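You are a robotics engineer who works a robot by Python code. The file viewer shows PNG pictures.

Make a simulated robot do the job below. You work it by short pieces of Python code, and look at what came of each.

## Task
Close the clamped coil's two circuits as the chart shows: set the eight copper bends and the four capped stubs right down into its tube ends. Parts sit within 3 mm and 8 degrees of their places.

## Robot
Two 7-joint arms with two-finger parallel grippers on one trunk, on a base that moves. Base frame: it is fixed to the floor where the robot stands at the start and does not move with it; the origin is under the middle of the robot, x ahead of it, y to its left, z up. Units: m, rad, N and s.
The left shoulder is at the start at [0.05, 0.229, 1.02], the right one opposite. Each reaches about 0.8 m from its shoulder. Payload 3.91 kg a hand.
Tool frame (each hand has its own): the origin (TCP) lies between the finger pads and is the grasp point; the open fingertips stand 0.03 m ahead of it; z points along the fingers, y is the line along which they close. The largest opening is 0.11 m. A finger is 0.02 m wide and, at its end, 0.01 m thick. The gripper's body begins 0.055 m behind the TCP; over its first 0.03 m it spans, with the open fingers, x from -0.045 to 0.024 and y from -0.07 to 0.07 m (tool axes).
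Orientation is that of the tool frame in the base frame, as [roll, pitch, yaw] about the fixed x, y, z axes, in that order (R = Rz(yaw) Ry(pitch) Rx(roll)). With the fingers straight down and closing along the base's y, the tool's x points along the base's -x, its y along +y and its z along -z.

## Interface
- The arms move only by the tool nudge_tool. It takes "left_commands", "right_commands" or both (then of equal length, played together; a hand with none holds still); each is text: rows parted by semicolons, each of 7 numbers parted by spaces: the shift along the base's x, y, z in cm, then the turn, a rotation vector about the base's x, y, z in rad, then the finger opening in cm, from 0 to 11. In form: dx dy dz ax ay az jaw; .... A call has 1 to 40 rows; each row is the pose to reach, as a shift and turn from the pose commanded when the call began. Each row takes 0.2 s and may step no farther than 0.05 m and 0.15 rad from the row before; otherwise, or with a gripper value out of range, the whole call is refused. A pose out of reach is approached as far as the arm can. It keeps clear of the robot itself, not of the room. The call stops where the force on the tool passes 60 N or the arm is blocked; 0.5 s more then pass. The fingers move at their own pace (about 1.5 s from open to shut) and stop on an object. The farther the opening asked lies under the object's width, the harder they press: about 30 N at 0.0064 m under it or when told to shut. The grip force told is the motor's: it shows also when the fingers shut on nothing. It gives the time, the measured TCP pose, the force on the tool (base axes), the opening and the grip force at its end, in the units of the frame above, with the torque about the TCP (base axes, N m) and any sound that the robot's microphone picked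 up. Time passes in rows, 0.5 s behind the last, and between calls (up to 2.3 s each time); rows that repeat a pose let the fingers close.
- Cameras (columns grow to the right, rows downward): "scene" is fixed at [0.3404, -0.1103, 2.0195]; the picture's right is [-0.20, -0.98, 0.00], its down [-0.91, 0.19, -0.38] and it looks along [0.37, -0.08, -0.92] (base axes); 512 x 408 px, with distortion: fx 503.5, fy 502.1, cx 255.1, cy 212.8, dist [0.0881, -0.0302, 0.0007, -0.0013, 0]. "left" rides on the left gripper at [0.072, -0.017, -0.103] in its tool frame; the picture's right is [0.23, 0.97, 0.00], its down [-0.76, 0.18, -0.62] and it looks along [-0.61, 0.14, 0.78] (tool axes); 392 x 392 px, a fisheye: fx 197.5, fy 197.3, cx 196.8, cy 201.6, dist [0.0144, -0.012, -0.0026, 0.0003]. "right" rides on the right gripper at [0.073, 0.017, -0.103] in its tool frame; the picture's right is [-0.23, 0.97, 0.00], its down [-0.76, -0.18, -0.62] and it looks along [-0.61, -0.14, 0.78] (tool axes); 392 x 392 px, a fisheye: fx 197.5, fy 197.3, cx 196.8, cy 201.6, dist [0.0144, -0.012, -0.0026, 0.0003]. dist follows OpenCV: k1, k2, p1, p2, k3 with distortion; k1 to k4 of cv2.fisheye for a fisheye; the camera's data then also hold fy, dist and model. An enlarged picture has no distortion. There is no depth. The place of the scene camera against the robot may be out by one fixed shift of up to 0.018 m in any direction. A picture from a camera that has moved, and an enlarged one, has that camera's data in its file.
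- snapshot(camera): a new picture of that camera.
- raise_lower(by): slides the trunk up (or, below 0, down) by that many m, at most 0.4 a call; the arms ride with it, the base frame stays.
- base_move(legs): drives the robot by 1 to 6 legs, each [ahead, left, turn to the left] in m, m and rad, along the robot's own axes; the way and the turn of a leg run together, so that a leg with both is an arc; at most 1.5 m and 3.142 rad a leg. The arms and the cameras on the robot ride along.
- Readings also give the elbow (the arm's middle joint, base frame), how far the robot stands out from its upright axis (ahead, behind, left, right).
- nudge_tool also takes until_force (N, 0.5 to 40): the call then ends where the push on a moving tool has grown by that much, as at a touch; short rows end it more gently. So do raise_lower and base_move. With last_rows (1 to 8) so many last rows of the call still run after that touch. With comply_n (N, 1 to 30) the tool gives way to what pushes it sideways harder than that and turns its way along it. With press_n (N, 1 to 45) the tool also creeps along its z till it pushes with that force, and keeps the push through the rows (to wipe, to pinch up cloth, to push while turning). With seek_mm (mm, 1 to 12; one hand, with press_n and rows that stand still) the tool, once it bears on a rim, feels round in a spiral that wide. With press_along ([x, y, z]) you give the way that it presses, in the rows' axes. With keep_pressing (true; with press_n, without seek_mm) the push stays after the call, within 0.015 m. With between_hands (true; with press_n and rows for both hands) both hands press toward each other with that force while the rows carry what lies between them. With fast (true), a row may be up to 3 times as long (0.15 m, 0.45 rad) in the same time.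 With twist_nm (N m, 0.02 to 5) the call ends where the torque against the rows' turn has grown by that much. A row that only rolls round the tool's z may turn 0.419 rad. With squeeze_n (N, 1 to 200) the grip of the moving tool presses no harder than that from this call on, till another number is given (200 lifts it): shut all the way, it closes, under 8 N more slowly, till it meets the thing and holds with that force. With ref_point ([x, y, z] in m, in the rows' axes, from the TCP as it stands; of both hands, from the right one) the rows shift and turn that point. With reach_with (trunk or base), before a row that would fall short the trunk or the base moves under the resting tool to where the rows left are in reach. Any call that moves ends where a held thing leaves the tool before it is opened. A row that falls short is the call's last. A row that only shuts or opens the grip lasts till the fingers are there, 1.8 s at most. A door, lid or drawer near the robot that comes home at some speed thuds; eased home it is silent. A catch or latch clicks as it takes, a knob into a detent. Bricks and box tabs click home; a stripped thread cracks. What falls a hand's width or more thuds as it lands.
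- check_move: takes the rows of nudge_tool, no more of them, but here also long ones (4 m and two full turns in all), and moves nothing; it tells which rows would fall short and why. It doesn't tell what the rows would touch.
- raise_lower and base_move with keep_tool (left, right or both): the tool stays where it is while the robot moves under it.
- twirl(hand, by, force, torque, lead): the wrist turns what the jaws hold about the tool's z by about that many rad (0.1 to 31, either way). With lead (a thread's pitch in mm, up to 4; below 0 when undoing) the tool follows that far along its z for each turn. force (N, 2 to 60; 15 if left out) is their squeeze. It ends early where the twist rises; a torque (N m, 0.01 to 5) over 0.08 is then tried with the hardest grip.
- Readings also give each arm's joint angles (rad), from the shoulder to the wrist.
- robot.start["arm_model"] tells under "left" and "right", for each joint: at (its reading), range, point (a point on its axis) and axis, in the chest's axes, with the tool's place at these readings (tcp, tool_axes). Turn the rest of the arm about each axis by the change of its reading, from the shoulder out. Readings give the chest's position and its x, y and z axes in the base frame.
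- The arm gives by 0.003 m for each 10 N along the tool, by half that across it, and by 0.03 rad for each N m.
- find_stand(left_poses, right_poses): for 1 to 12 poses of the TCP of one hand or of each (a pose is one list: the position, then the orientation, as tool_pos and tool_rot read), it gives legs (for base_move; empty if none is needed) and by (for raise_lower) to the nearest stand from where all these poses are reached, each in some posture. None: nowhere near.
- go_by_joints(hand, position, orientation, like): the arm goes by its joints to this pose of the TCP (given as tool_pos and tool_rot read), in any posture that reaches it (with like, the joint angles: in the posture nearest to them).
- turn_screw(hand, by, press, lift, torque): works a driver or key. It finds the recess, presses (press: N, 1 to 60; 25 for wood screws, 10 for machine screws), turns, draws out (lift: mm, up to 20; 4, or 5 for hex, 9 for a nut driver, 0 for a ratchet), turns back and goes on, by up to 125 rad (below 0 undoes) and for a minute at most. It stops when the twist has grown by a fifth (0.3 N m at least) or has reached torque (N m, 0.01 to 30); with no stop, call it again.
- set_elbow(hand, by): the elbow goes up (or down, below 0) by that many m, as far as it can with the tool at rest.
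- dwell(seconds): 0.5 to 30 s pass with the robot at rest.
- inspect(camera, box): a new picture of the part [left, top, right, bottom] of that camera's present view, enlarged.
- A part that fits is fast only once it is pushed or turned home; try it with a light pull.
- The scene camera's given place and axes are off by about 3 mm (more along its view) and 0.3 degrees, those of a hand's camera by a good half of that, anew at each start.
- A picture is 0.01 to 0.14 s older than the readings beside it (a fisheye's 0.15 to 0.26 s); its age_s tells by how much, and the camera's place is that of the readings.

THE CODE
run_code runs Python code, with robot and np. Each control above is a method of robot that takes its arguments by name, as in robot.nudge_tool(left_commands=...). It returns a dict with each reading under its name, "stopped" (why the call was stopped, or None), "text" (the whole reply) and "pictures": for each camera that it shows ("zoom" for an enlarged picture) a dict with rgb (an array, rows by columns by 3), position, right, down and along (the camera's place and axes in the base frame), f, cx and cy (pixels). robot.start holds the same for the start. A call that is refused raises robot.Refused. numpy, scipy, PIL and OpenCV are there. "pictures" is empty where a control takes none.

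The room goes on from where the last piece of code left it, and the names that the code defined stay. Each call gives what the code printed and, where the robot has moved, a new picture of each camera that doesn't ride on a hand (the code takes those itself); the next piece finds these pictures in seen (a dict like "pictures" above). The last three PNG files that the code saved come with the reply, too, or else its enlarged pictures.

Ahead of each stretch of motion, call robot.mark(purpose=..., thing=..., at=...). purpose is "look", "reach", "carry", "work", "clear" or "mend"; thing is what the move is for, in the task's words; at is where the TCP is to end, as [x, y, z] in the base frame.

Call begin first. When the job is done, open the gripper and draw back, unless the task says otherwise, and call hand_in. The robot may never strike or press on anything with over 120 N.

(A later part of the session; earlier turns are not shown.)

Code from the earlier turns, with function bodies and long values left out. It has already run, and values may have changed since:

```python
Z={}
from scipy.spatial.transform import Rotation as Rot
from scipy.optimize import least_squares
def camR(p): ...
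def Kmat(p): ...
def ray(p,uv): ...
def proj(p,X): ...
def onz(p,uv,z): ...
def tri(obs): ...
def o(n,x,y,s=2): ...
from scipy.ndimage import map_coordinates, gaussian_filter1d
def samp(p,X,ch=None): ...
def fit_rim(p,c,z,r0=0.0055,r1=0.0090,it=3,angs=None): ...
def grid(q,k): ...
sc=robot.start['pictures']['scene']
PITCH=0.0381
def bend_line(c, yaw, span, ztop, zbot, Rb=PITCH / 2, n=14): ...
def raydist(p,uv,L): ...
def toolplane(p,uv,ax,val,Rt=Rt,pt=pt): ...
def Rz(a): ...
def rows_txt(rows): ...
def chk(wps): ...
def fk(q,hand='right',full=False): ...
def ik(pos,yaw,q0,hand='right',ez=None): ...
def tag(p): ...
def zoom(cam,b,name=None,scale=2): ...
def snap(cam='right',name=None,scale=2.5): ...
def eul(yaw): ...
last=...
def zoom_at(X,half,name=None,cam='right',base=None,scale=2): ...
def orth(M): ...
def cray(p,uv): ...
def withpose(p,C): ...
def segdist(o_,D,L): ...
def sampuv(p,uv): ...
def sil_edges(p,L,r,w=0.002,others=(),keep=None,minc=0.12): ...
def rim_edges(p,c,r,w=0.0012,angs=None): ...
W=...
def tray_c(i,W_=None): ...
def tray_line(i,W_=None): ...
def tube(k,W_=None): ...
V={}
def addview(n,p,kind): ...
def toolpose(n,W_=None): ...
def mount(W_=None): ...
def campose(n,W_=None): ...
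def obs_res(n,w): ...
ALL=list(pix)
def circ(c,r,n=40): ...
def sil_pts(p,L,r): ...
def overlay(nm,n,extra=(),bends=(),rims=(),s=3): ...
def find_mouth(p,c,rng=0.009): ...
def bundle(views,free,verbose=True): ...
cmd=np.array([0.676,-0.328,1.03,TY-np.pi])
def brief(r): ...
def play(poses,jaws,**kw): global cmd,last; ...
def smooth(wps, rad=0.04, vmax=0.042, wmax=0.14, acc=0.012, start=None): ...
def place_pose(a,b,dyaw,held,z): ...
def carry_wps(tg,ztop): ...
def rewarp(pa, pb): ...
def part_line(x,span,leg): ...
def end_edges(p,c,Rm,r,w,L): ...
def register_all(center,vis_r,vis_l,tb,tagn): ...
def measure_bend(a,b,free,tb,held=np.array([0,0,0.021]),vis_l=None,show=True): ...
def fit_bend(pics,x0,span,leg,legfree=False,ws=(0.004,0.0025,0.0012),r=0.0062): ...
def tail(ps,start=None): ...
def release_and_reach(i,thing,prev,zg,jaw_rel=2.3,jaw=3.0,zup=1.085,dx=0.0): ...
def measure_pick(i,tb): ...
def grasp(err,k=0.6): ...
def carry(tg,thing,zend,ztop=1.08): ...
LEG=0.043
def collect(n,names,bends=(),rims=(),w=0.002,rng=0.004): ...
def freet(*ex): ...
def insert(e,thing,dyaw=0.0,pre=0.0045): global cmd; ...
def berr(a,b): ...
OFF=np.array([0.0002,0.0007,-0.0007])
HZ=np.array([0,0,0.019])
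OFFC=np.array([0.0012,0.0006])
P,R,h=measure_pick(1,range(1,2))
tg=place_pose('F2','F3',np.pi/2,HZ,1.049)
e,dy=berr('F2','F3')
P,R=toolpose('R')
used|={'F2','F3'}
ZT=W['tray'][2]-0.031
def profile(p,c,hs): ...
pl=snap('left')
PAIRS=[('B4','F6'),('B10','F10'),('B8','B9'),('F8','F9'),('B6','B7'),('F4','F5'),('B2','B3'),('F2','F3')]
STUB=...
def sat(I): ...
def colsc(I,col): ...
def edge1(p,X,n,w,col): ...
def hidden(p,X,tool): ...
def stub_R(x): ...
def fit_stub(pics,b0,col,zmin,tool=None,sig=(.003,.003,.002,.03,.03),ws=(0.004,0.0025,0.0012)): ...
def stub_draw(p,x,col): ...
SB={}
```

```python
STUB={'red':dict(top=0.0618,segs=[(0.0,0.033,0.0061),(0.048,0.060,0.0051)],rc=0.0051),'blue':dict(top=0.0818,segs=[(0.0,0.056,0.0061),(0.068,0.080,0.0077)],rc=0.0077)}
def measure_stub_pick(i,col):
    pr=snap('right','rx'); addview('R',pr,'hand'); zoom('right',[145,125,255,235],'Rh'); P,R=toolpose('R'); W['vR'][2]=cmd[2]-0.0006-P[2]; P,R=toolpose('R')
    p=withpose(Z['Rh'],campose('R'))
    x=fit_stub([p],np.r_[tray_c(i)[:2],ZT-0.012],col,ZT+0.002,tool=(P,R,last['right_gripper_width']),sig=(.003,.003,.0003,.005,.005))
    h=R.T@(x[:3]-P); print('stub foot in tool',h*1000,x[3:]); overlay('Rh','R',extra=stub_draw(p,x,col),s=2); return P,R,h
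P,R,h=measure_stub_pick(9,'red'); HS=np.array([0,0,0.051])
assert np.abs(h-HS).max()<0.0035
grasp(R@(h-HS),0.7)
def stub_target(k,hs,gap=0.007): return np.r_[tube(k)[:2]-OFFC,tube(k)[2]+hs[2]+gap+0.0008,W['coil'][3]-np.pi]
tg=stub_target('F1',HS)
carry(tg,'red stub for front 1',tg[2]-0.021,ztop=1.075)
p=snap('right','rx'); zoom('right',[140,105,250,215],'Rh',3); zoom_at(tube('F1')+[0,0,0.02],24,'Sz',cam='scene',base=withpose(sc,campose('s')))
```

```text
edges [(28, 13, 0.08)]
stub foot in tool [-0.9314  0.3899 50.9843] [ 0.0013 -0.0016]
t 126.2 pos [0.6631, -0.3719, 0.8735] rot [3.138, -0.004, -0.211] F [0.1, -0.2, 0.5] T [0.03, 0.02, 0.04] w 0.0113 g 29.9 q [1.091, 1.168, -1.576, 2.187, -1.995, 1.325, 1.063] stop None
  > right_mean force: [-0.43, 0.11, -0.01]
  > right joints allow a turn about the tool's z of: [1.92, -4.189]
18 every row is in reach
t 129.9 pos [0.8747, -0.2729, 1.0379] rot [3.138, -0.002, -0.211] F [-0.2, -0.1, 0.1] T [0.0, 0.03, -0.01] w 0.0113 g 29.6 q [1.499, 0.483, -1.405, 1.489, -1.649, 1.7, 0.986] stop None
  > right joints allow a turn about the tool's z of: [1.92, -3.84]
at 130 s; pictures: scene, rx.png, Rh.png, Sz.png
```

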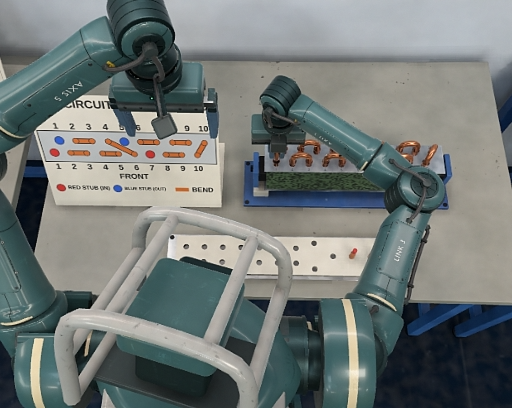

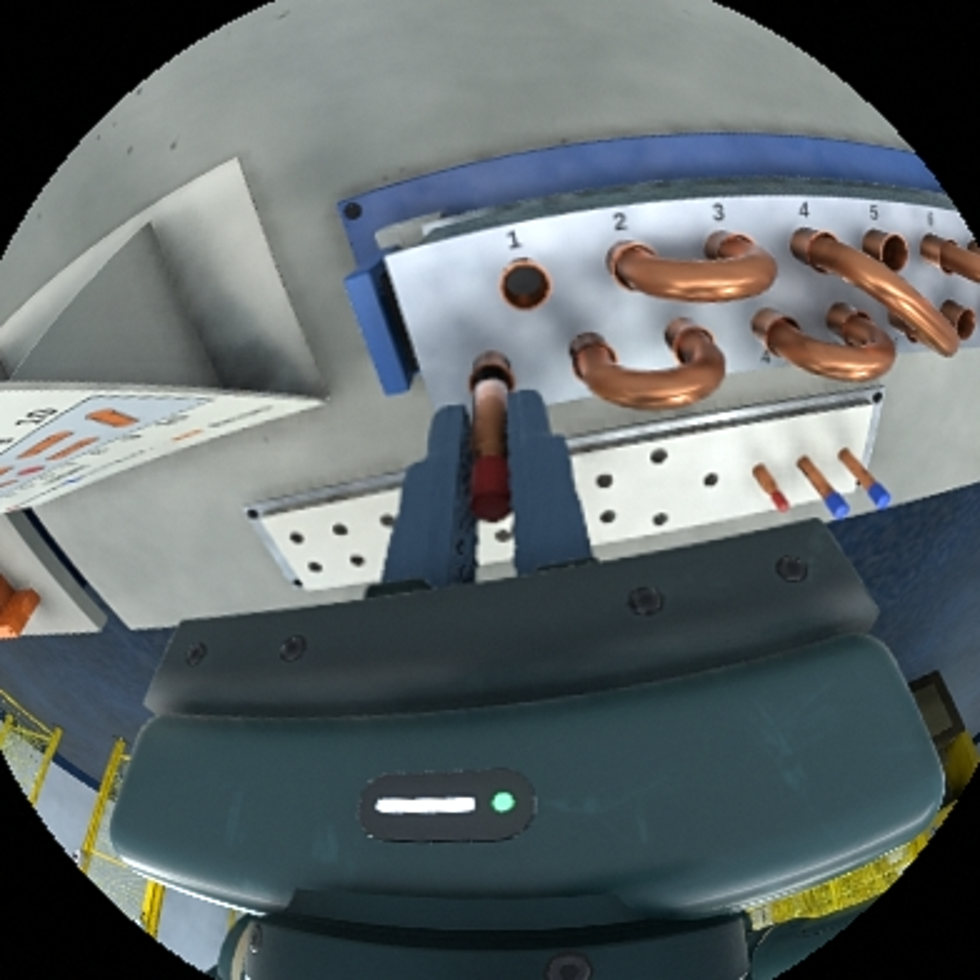

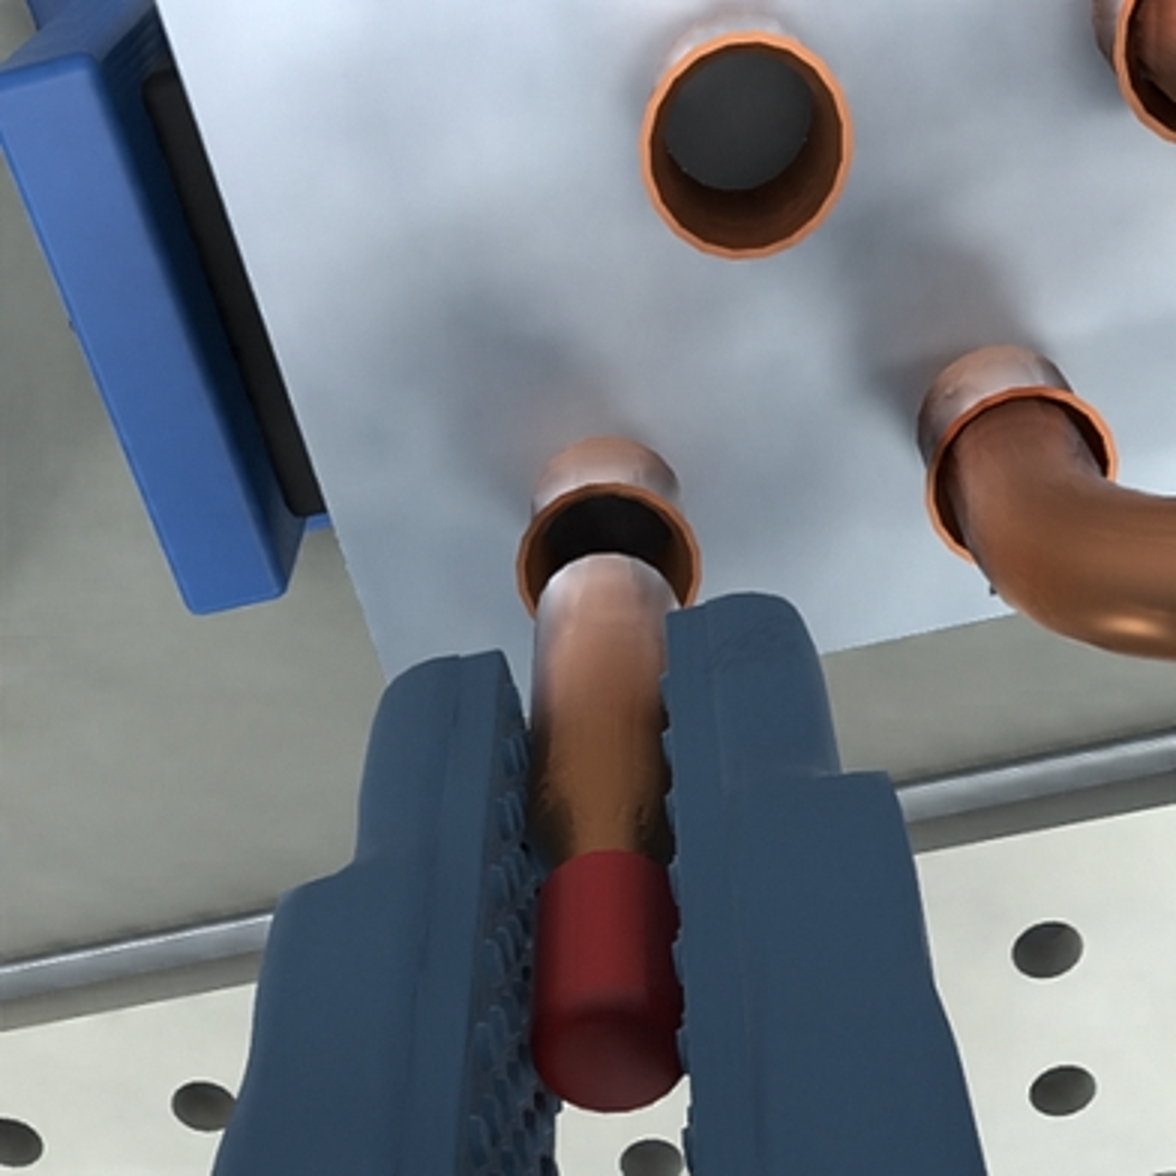

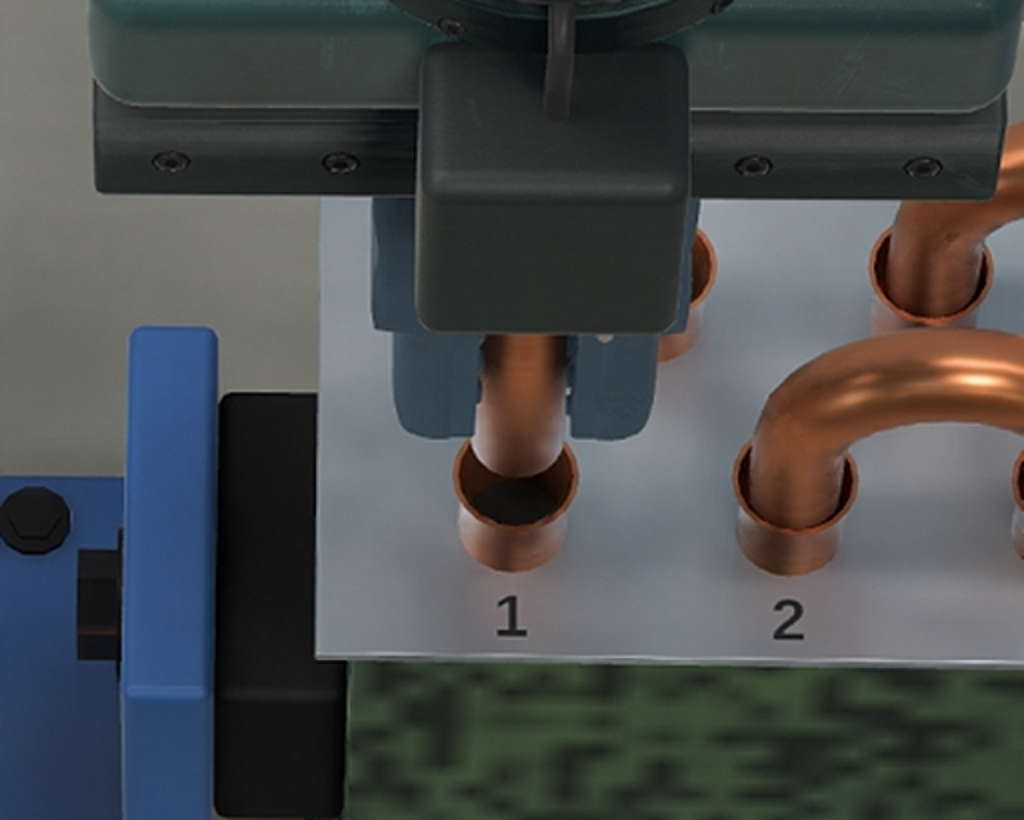

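```python
def coil_line(j,w=None):
    a,b=PAIRS[j]; A,B=tube(a,w),tube(b,w); d=A-B; zt=A[2]-0.0141+LEG
    return bend_line((A+B)/2,np.arctan2(d[1],d[0]),np.linalg.norm(d),zt,A[2],PITCH/2)
def obs_res(n,w):
    o_,R=campose(n,w); out=[]
    for kind,k,D in V[n]['obs']:
        D=D@R.T
        if kind=='bend': out.append(segdist(o_,D,tray_line(k,w))-w['dim'][1])
        elif kind=='cbend': out.append((segdist(o_,D,coil_line(k,w))-w['dim'][1])*0.3)
        else:
            c=tube(k,w); X=o_+D*((c[2]-o_[2])/D[:,2])[:,None]; e=np.linalg.norm(X-c,axis=1); out.append(e-(np.median(e) if kind=='rim' else RIN))
    return out
def rimrad(n):
    o_,R=campose(n); rr=[]
    for kind,k,D in V[n]['obs']:
        if kind=='rim': D=D@R.T; c=tube(k); rr.append(np.median(np.linalg.norm(o_+D*((c[2]-o_[2])/D[:,2])[:,None]-c,axis=1)))
    return np.median(rr)
RIN=rimrad('5'); print(RIN)
def collect2(n,names,free,w,rng,tool,extra=(),parts=True):
    collect(n,names,(),free,w,rng); Ls=[coil_line(j) for j in range(8)]; allL=Ls+list(extra)
    for nm in names:
        p=withpose(Z[nm],campose(n)); o_=p['position']
        for j,L in enumerate(Ls):
            keep=(L[:,2]>L[0,2]+0.012)&np.array([not hidden(p,X,tool) for X in L])
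            uv=sil_edges(p,L,W['dim'][1],w,[M for M in allL if M is not L],keep=keep)[::3]
            if len(uv)>3: V[n]['obs'].append(('cbend',j,cray(p,uv)))
        if not parts: continue
        for k in ALL:
            c=tube(k)
            if (c-o_)@p['along']<0.03: continue
            angs=np.linspace(0,2*np.pi,30,endpoint=False); X=c+np.c_[np.cos(angs),np.sin(angs),0*angs]*(RIN-0.0004); D=X-o_; D/=np.linalg.norm(D,axis=1)[:,None]
            uv=proj(p,X); ok=(uv>3).all(1)&(uv<np.array(p['rgb'].shape[1::-1])-4).all(1)
            if ok.sum()<4: continue
            for M in allL: ok&=segdist(o_,D,M)>0.0066
            ok&=np.array([not hidden(p,q,tool) for q in X])
            if ok.sum()<4: continue
            uv=rim_edges(p,c,RIN,0.0009,angs[ok])
            if len(uv)>3: V[n]['obs'].append(('prim',k,cray(p,uv)))
_edge1=edge1
def edge1(p,X,n,w,col):
    if FOOT[0] and col=='red' and X[2]<FOOT[1] and abs(n@(p['position']-X))>0.05*np.linalg.norm(p['position']-X):
        uv=proj(p,X+np.outer(np.linspace(-w,w,61),n)); I=sampuv(p,uv)
        if np.isnan(I).any(): return None
        px=np.linalg.norm(uv[1]-uv[0]); g=gaussian_filter1d(I@[.3,.4,.3],max(1,0.8/px),order=1); k=g.argmin()
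        return uv[k] if 2<k<58 and g[k]/px<-6 else None
    return _edge1(p,X,n,w,col)
FOOT=[False,0]
placed_stubs={}
def measure_stub(k,col,hs,left=True):
    pr=snap('right','rx'); pl=snap('left'); addview('R',pr,'hand'); V['R']['loose']=2; vl=W['vL'].copy(); addview('L',pl,'scene'); W['vL']=vl
    nr=[]
    for i,b in enumerate([[60,100,170,210],[160,80,260,180],[225,75,325,175]]): zoom('right',b,'R%d'%i); nr.append('R%d'%i)
    zoom('right',[145,115,250,220],'Rh'); c=tube(k)+[0,0,0.025]
    zoom_at(tube('F3'),32,'La',cam='left',base=pl); zoom_at(tube('F8'),26,'Lb',cam='left',base=pl); zoom_at(c,22,'Lz',cam='left',base=pl)
    zoom_at(c,24,'Sz',cam='scene',base=withpose(sc,campose('s')))
    ex=[tube(q)+np.outer(np.linspace(0,STUB[cc]['top'],5),[0,0,1]) for q,cc in {**placed_stubs,k:col}.items()]
    for w_,rg,pt_ in ((0.003,0.005,False),(0.0015,0.002,True),(0.0012,0.002,True)):
        tool=(*toolpose('R'),last['right_gripper_width'])
        collect2('R',nr,freet(k),w_,rg,tool,ex,pt_); bundle(['R'],[],w_<0.0013)
        if left: collect2('L',['La','Lb','Lz'],freet(k),w_,rg,tool,ex,pt_); bundle(['L'],[],w_<0.0013)
    P,R=toolpose('R'); tool=(P,R,last['right_gripper_width'])
    names=[('Sz','s'),('Rh','R')]+([('Lz','L')] if left else []); pics=[withpose(Z[a],campose(b)) for a,b in names]
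    b0=P+R@hs; FOOT[:]=[True,b0[2]+0.006]
    x=fit_stub(pics,b0,col,tube(k)[2],tool=tool); FOOT[0]=False
    print('tool',P,'cmd',cmd,'foot - tube',(x[:3]-tube(k))*1000,'tilt',x[3:],'in tool',R.T@(x[:3]-P)*1000)
    for (a,b),p in zip(names,pics): overlay(a,b,extra=stub_draw(p,x,col),rims=ALL,s=2)
    return x,P,R
x,P,R=measure_stub('F1','red',HS)
```

```text
0.007784541629236839
vR [ 0.17  0.08  1.12 -0.66 -0.36 -0.34]
R 247 med mm 0.039
vL [-0.64  1.49 -0.73  3.38  0.78  0.71]
L 349 med mm 0.148
  edges [(5, 12, 0.16), (13, 23, 0.07), (10, 8, 0.35)]
tool [ 0.8752 -0.2704  1.0403] cmd [ 0.8745 -0.271   1.038  -3.3532] foot - tube [ 0.2939  0.1124 10.0691] tilt [ 0.0014 -0.0019] in tool [ 0.6566 -0.4341 50.9981]
at 130 s; pictures: Sz_o.png, Rh_o.png, Lz_o.png
```

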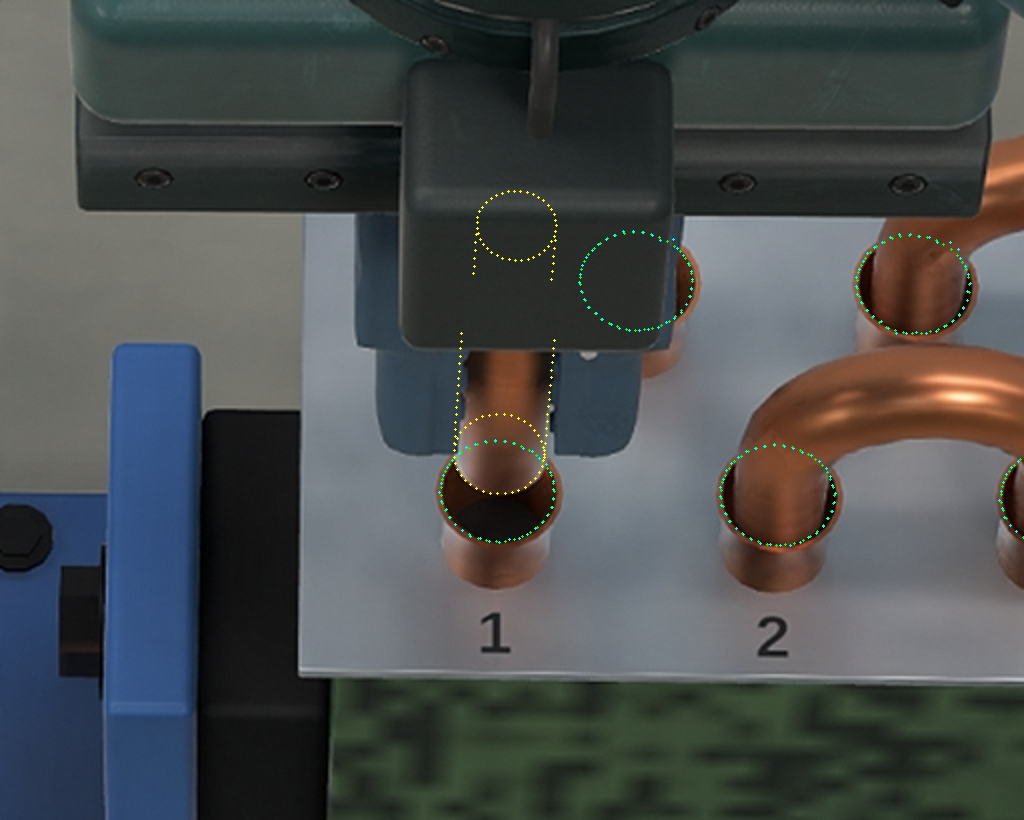

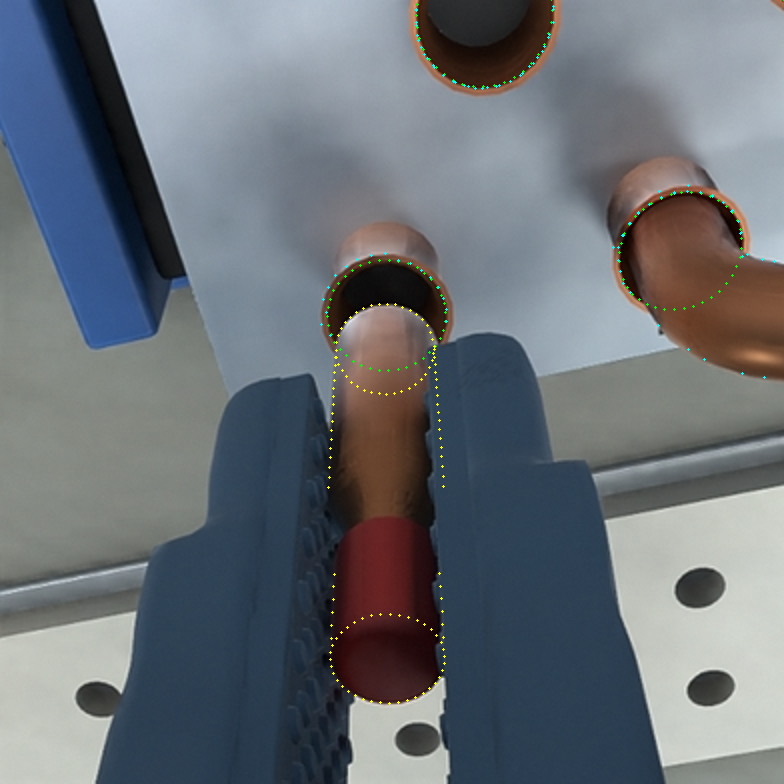

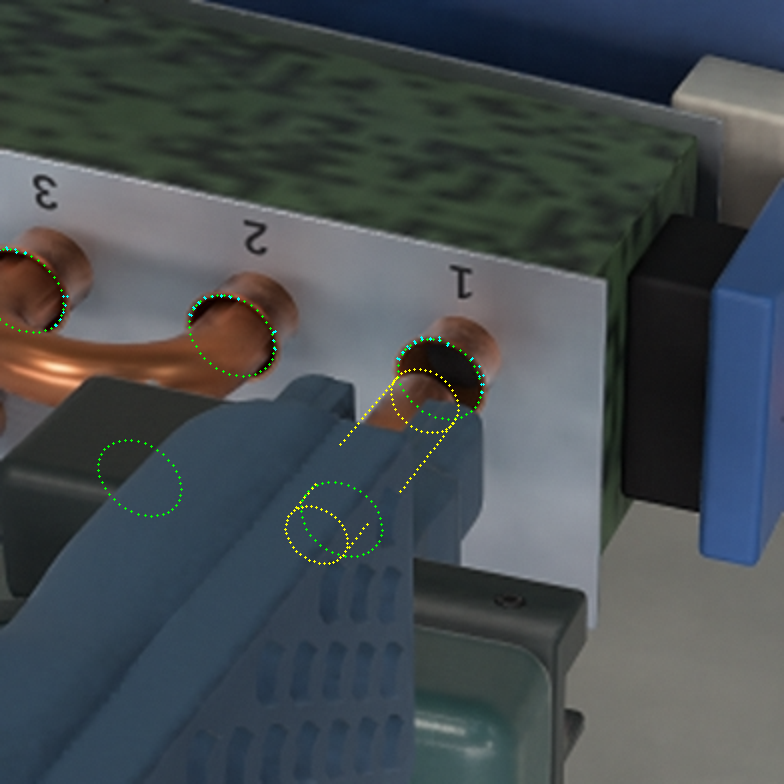

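```python
insert(np.array([0.0006,0,0.0078]),'red stub for front 1',pre=0.004); used.add('F1')
x,P,R=measure_stub('F1','red',HS)
```

```text
t 131.9 pos [0.8729, -0.2708, 1.0163] rot [3.138, -0.005, -0.211] F [-0.2, -0.2, 7.4] T [-0.07, 0.02, -0.01] w 0.0113 g 29.8 q [1.463, 0.49, -1.422, 1.499, -1.679, 1.66, 0.988] stop None
  > right joints allow a turn about the tool's z of: [1.92, -3.84]
went 21.6 of 21.8
vR [-0.05  1.56 -1.57  0.58 -0.09 -0.19]
R 205 med mm 0.045
vL [ 0.34 -0.3   1.36  2.74  0.29  0.6 ]
L 259 med mm 0.173
  edges [(0, 0, None), (6, 11, 0.04), (0, 0, None)]
tool [ 0.8739 -0.2702  1.0154] cmd [ 0.8739 -0.271   1.0122 -3.3532] foot - tube [ -1.0323   0.3334 -14.1627] tilt [0.0049 0.0048] in tool [ 0.4545 -0.3482 50.4068]
at 132 s; pictures: scene, Sz_o.png, Rh_o.png, Lz_o.png
```

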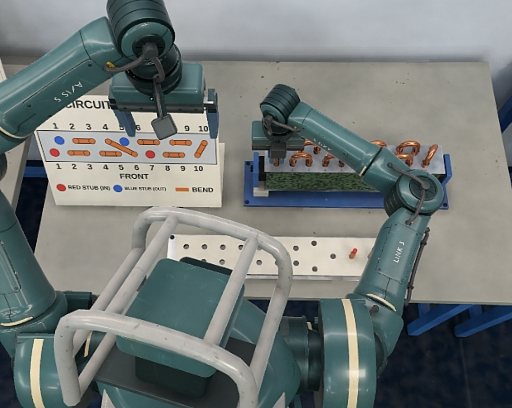

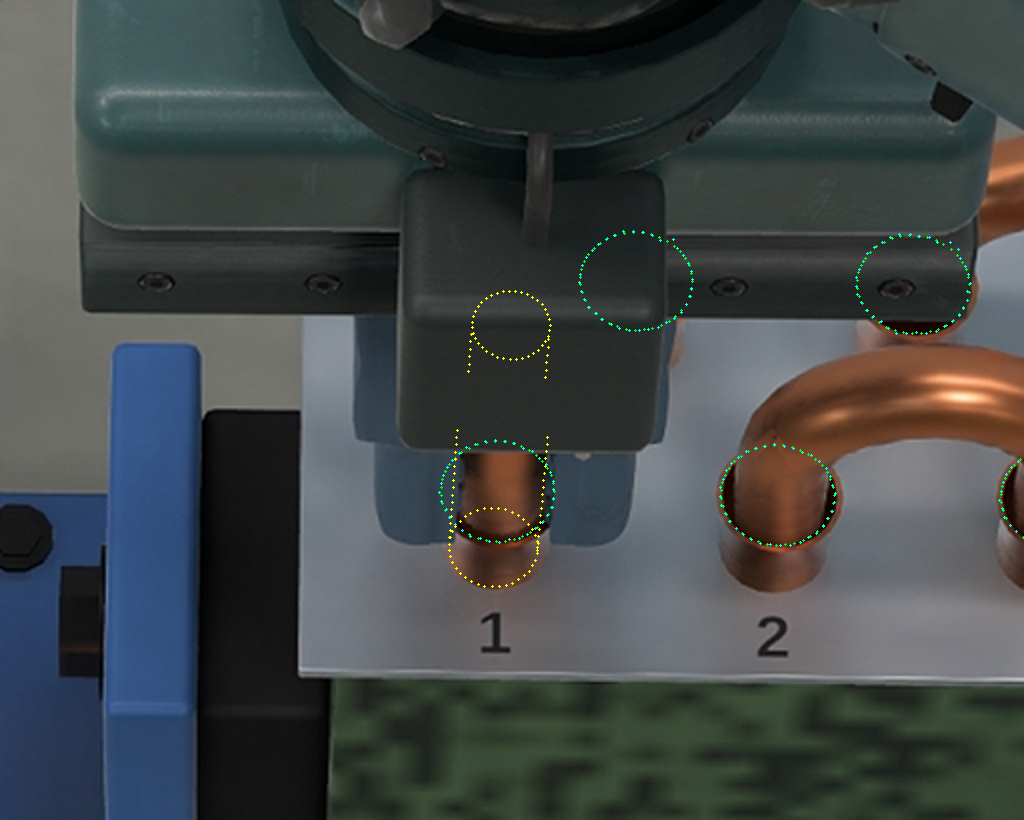

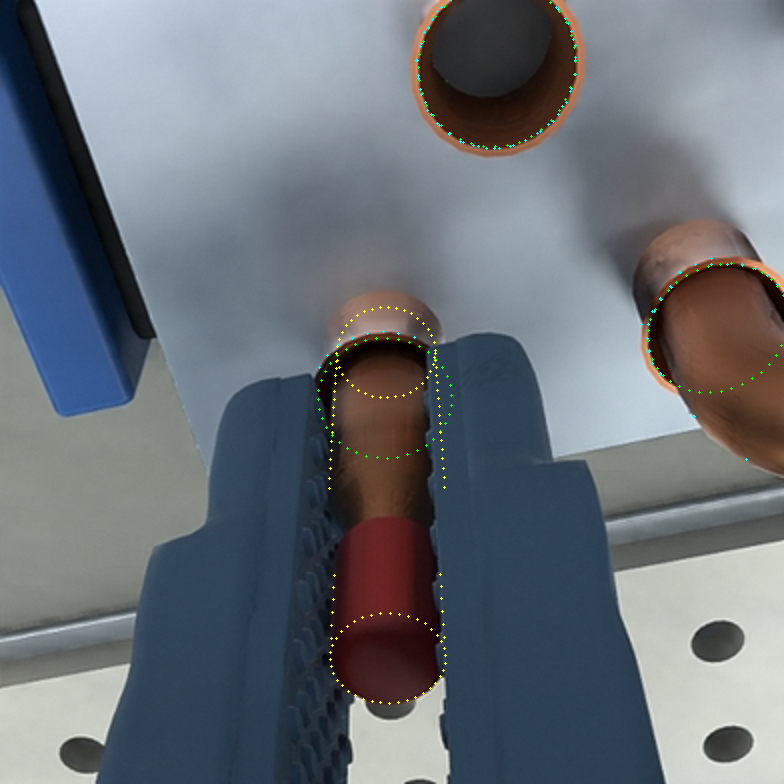

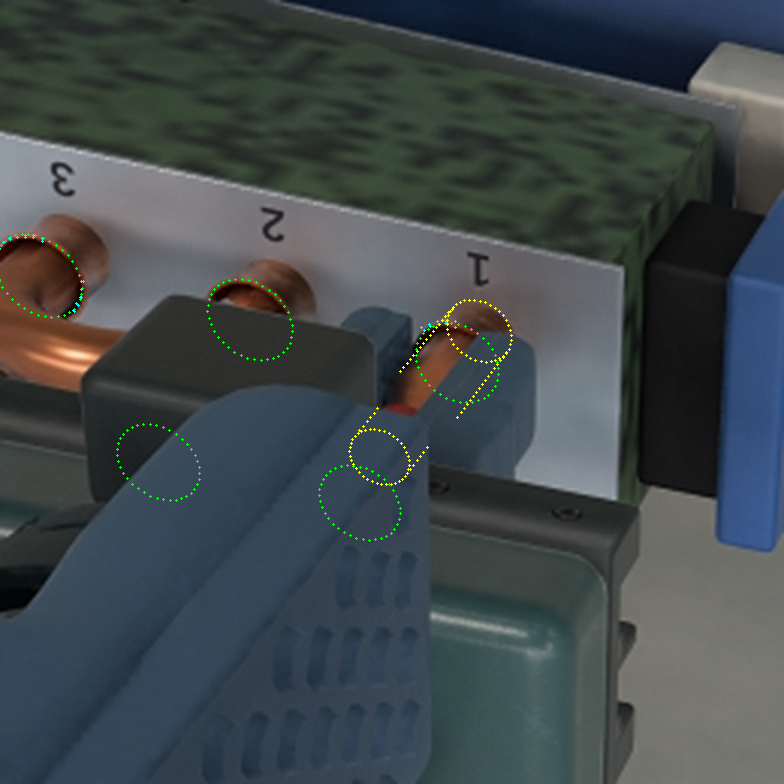

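```python
placed_stubs['F1']='red'
def release_and_reach(i,thing,prev,zg,jaw_rel=2.3,jaw=3.0,zup=1.085,dx=0.0,hab=0.095):
    s=cmd.copy()
    robot.mark(purpose='clear',thing=prev,at=[s[0],s[1],zup])
    play([s+[0,0,d,0] for d in (0.002,0.003)],jaw_rel)
    if last['right_gripper_width']<jaw_rel/100-0.002: play([cmd],jaw_rel)
    g=np.r_[tray_c(i)+[0,0,zg]-OFF+Rz(W['tray'][3])@[dx,0,0],W['tray'][3]-np.pi]
    up=s.copy(); up[2]=zup; mid=s+(g-s)*0.55; mid[2]=zup-0.015; ab=g+[0,0,hab,0]
    ps=tail(smooth([up,mid,ab,g],rad=[0.025,0.08,0.035,0,0],vmax=0.04,acc=0.008))
    jw=[jaw_rel if k<4 else jaw for k in range(len(ps))]
    rows=[[*((p[:3]-cmd[:3])*100),0,0,p[3]-cmd[3],j] for p,j in zip(ps,jw)]
    t=robot.check_move(right_commands=rows_txt(rows))['text']; print(len(ps),t); assert 'short' not in t
    robot.mark(purpose='reach',thing=thing,at=g[:3].tolist()); play(ps,jw)
release_and_reach(10,'red stub for front 7','red stub for front 1',0.008,jaw_rel=2.4,jaw=2.7,zup=1.095)
P,R,h=measure_stub_pick(10,'red')
assert np.abs(h-HS).max()<0.0035
grasp(R@(h-HS),0.6)
OFFC=np.array([0.0009,0.0006]); tg=stub_target('F7',HS)
carry(tg,'red stub for front 7',tg[2]-0.021,ztop=1.085)
x,P,R=measure_stub('F7','red',HS)
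```

```text
t 132.8 pos [0.8751, -0.2712, 1.0159] rot [3.138, 0.005, -0.211] F [-0.1, 0.1, 0.1] T [0.01, -0.02, 0.03] w 0.0242 g 0.1 q [1.461, 0.487, -1.422, 1.492, -1.674, 1.665, 0.984] stop None
  > right joints allow a turn about the tool's z of: [1.92, -3.84]
18 every row is in reach
t 136.7 pos [0.6561, -0.4174, 0.8735] rot [3.138, 0.003, -0.211] F [-0.8, 0.1, 1.0] T [-0.03, 0.0, 0.0] w 0.0274 g 0.1 q [1.056, 1.29, -1.531, 2.149, -1.951, 1.278, 0.904] stop None
  > right joints allow a turn about the tool's z of: [2.094, -3.84]
  edges [(28, 13, 0.09)]
stub foot in tool [-0.2829 -2.0801 50.9328] [ 0.0003 -0.0011]
t 137.8 pos [0.6564, -0.4163, 0.8735] rot [3.138, 0.003, -0.211] F [0.0, -0.5, -0.1] T [0.01, 0.0, -0.01] w 0.0111 g 30.3 q [1.056, 1.288, -1.531, 2.15, -1.951, 1.278, 0.908] stop None
  > right_mean force: [0.17, 0.25, -0.09]
  > right joints allow a turn about the tool's z of: [2.094, -3.84]
17 every row is in reach
t 141.5 pos [0.8268, -0.4944, 1.037] rot [3.138, 0.003, -0.211] F [0.0, -0.2, -0.7] T [-0.02, 0.0, 0.0] w 0.0111 g 30.3 q [1.468, 0.958, -1.356, 1.473, -1.644, 1.698, 0.492] stop None
  > right joints allow a turn about the tool's z of: [2.443, -3.491]
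vR [ 0.52  1.23 -0.9  -1.4   0.12  0.3 ]
R 399 med mm 0.059
vL [ 0.24  2.5  -0.14 -0.38  3.86  3.14]
L 375 med mm 0.092
  edges [(9, 10, 0.12), (11, 21, 0.07), (2, 6, 0.1)]
tool [ 0.8275 -0.4939  1.0367] cmd [ 0.8268 -0.4945  1.038  -3.3532] foot - tube [ 0.037  -0.1029  8.2893] tilt [0.0016 0.0059] in tool [ 0.2433 -0.1205 49.2509]
at 142 s; pictures: scene, Sz_o.png, Rh_o.png, Lz_o.png
```

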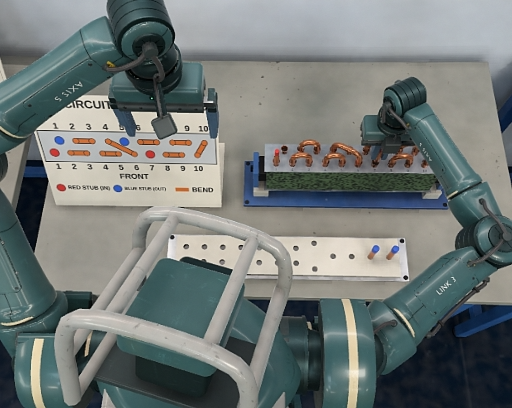

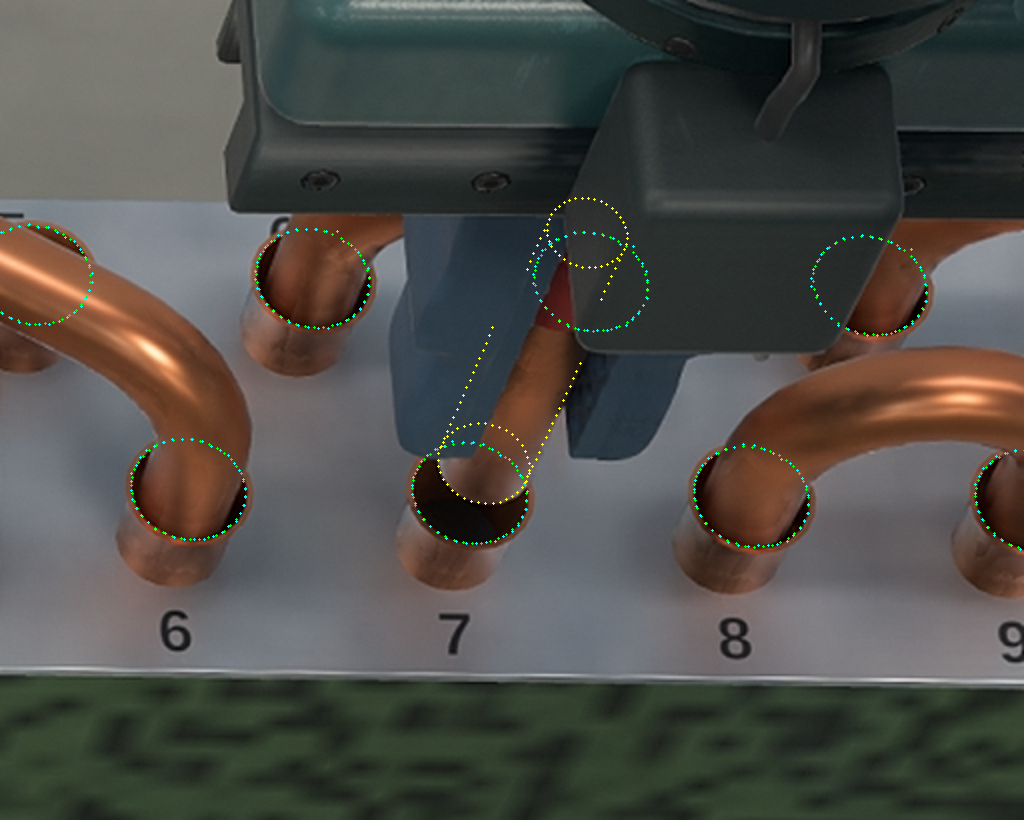

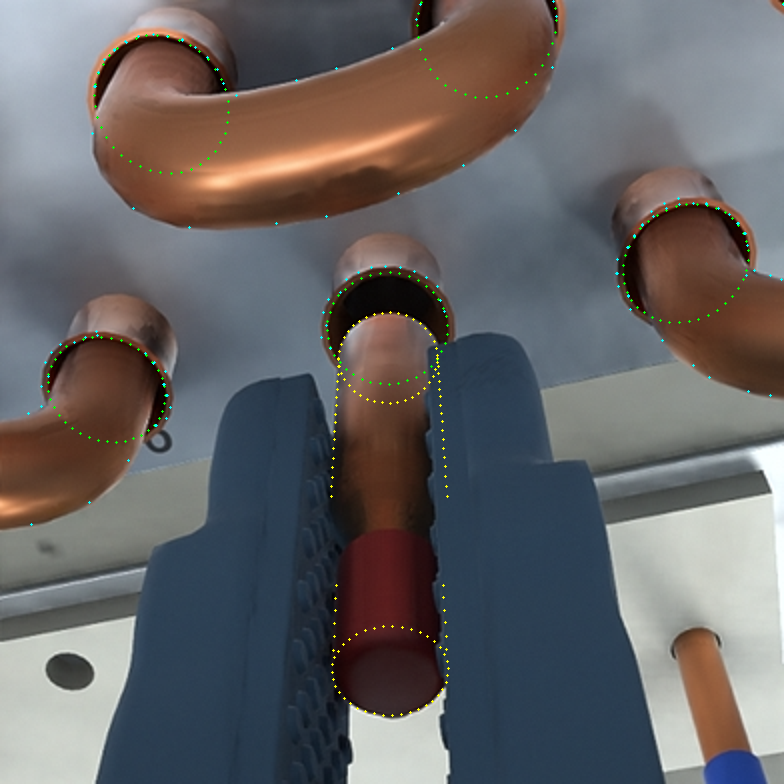

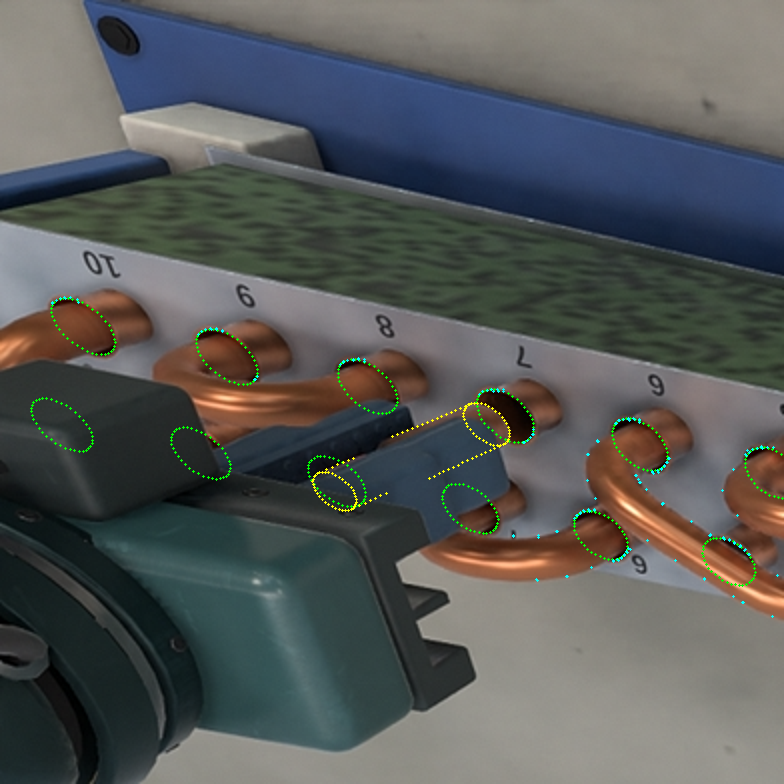

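```python
insert(x[:3]-tube('F7'),'red stub for front 7',pre=0.0042); used.add('F7')
x,P,R=measure_stub('F7','red',np.array([0,0,0.0493]))
```

```text
t 143.5 pos [0.8274, -0.4944, 1.0165] rot [3.137, -0.002, -0.211] F [-1.3, -0.1, 8.0] T [0.01, 0.05, 0.01] w 0.0111 g 29.8 q [1.426, 0.96, -1.367, 1.473, -1.665, 1.649, 0.492] stop None
  > right joints allow a turn about the tool's z of: [2.443, -3.491]
went 20.5 of 22.3
vR [ 0.32  1.23 -1.4  -1.26 -0.2   0.04]
R 328 med mm 0.056
vL [-0.55  1.63 -0.56 -0.04  1.26  1.47]
L 333 med mm 0.09
  edges [(0, 0, None), (6, 10, 0.05), (0, 0, None)]
tool [ 0.8275 -0.4937  1.0149] cmd [ 0.8268 -0.4944  1.0115 -3.3532] foot - tube [  0.0407   0.382  -14.0636] tilt [ 0.004  -0.0013] in tool [ 0.0638 -0.4648 49.7594]
at 144 s; pictures: scene, Sz_o.png, Rh_o.png, Lz_o.png
```

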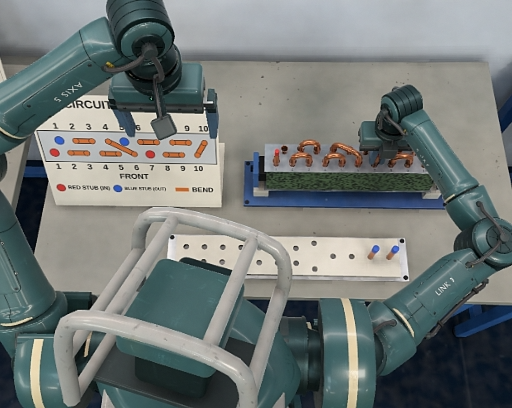

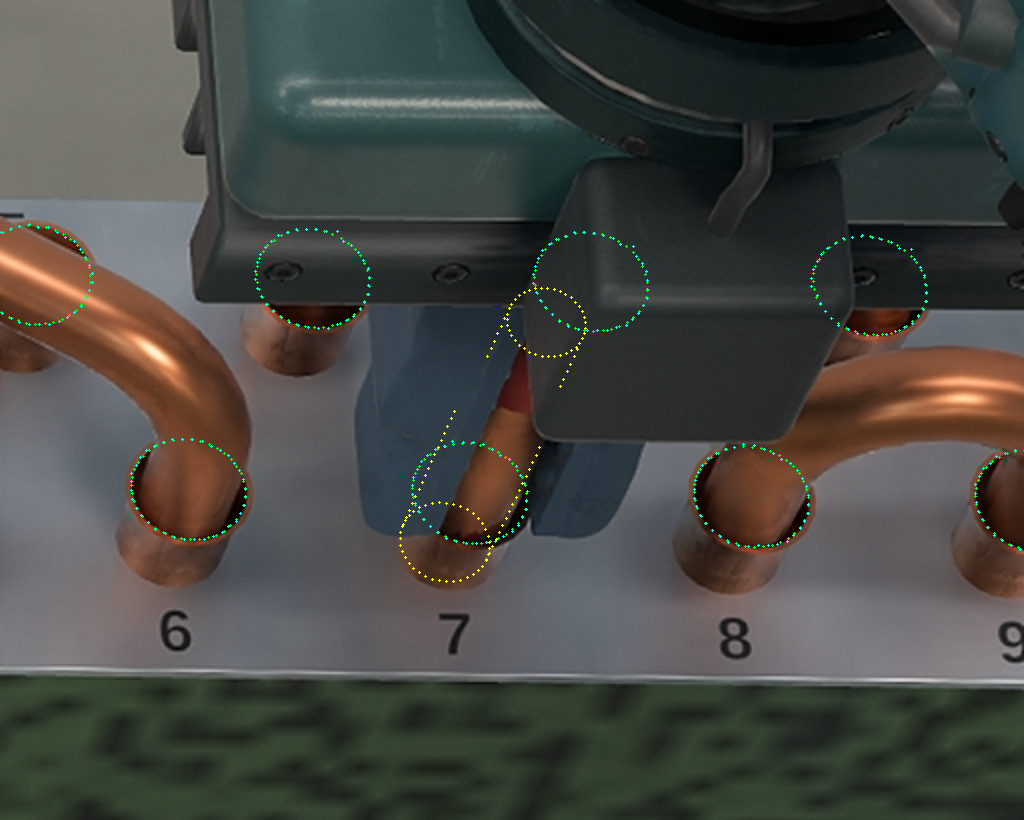

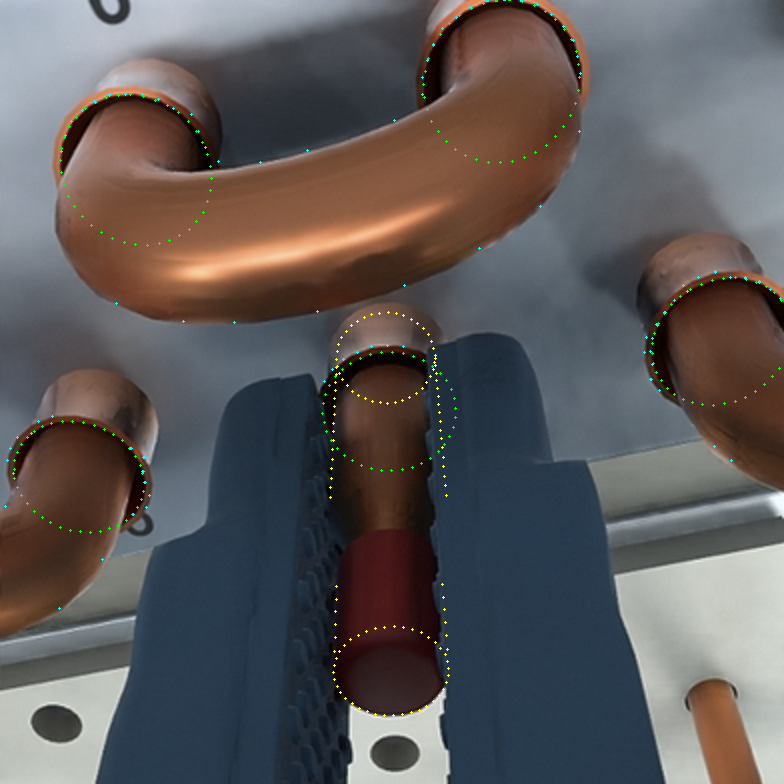

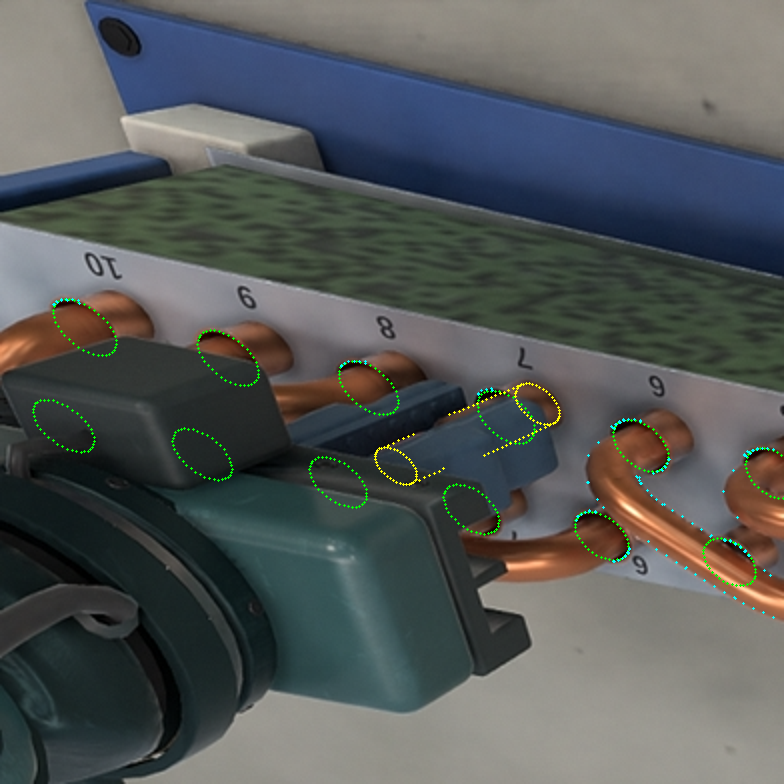

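```python
placed_stubs['F7']='red'; HB=np.array([0,0,0.090]); OFF=np.array([0.0002,0.0,-0.0007])
release_and_reach(11,'blue stub for back 1','red stub for front 7',0.047,jaw_rel=2.2,jaw=3.0,zup=1.095,hab=0.07)
P,R,h=measure_stub_pick(11,'blue')
assert np.abs(h-HB).max()<0.0035
grasp(R@(h-HB),0.6)
tg=stub_target('B1',HB)
carry(tg,'blue stub for back 1',tg[2]-0.021,ztop=1.125)
x,P,R=measure_stub('B1','blue',HB,left=False)
```

```text
t 144.5 pos [0.8273, -0.4942, 1.0147] rot [3.137, -0.002, -0.211] F [0.6, 0.7, 0.4] T [0.01, 0.0, 0.02] w 0.0225 g 0.0 q [1.424, 0.96, -1.367, 1.473, -1.667, 1.646, 0.492] stop None
  > right joints allow a turn about the tool's z of: [2.443, -3.491]
15 every row is in reach
t 147.8 pos [0.6466, -0.4605, 0.9133] rot [3.137, -0.004, -0.211] F [0.0, -0.5, -0.1] T [-0.04, 0.01, 0.0] w 0.0304 g 0.0 q [1.108, 1.438, -1.459, 2.157, -1.824, 1.316, 0.74] stop None
  > right joints allow a turn about the tool's z of: [2.269, -3.665]
  edges [(50, 13, 0.08)]
stub foot in tool [ 0.1581  0.5563 90.4233] [-0.0001  0.0036]
t 149.2 pos [0.6465, -0.4606, 0.9129] rot [3.137, -0.004, -0.211] F [0.6, 0.8, -0.1] T [-0.01, 0.01, -0.01] w 0.0136 g 29.6 q [1.107, 1.442, -1.461, 2.161, -1.824, 1.316, 0.74] stop None
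  > right_mean force: [-0.38, -0.32, 0.39]
  > right joints allow a turn about the tool's z of: [2.269, -3.665]
20 every row is in reach
t 153.4 pos [0.9035, -0.2964, 1.0767] rot [3.137, -0.004, -0.211] F [0.0, -0.2, -0.2] T [-0.04, 0.0, 0.01] w 0.0136 g 29.9 q [1.646, 0.459, -1.504, 1.316, -1.536, 1.682, 0.852] stop None
  > right joints allow a turn about the tool's z of: [2.094, -3.84]
vR [-1.05  0.27 -0.82 -0.31 -0.5  -1.02]
R 288 med mm 0.061
  edges [(43, 13, 0.12), (31, 20, 0.13)]
tool [ 0.9039 -0.2964  1.0771] cmd [ 0.903  -0.2966  1.077  -3.3532] foot - tube [-0.3043 -0.2298  8.1671] tilt [0.0079 0.0237] in tool [-0.5289 -0.2966 89.7017]
at 153 s; pictures: scene, Sz.png, Sz_o.png, Rh_o.png
```

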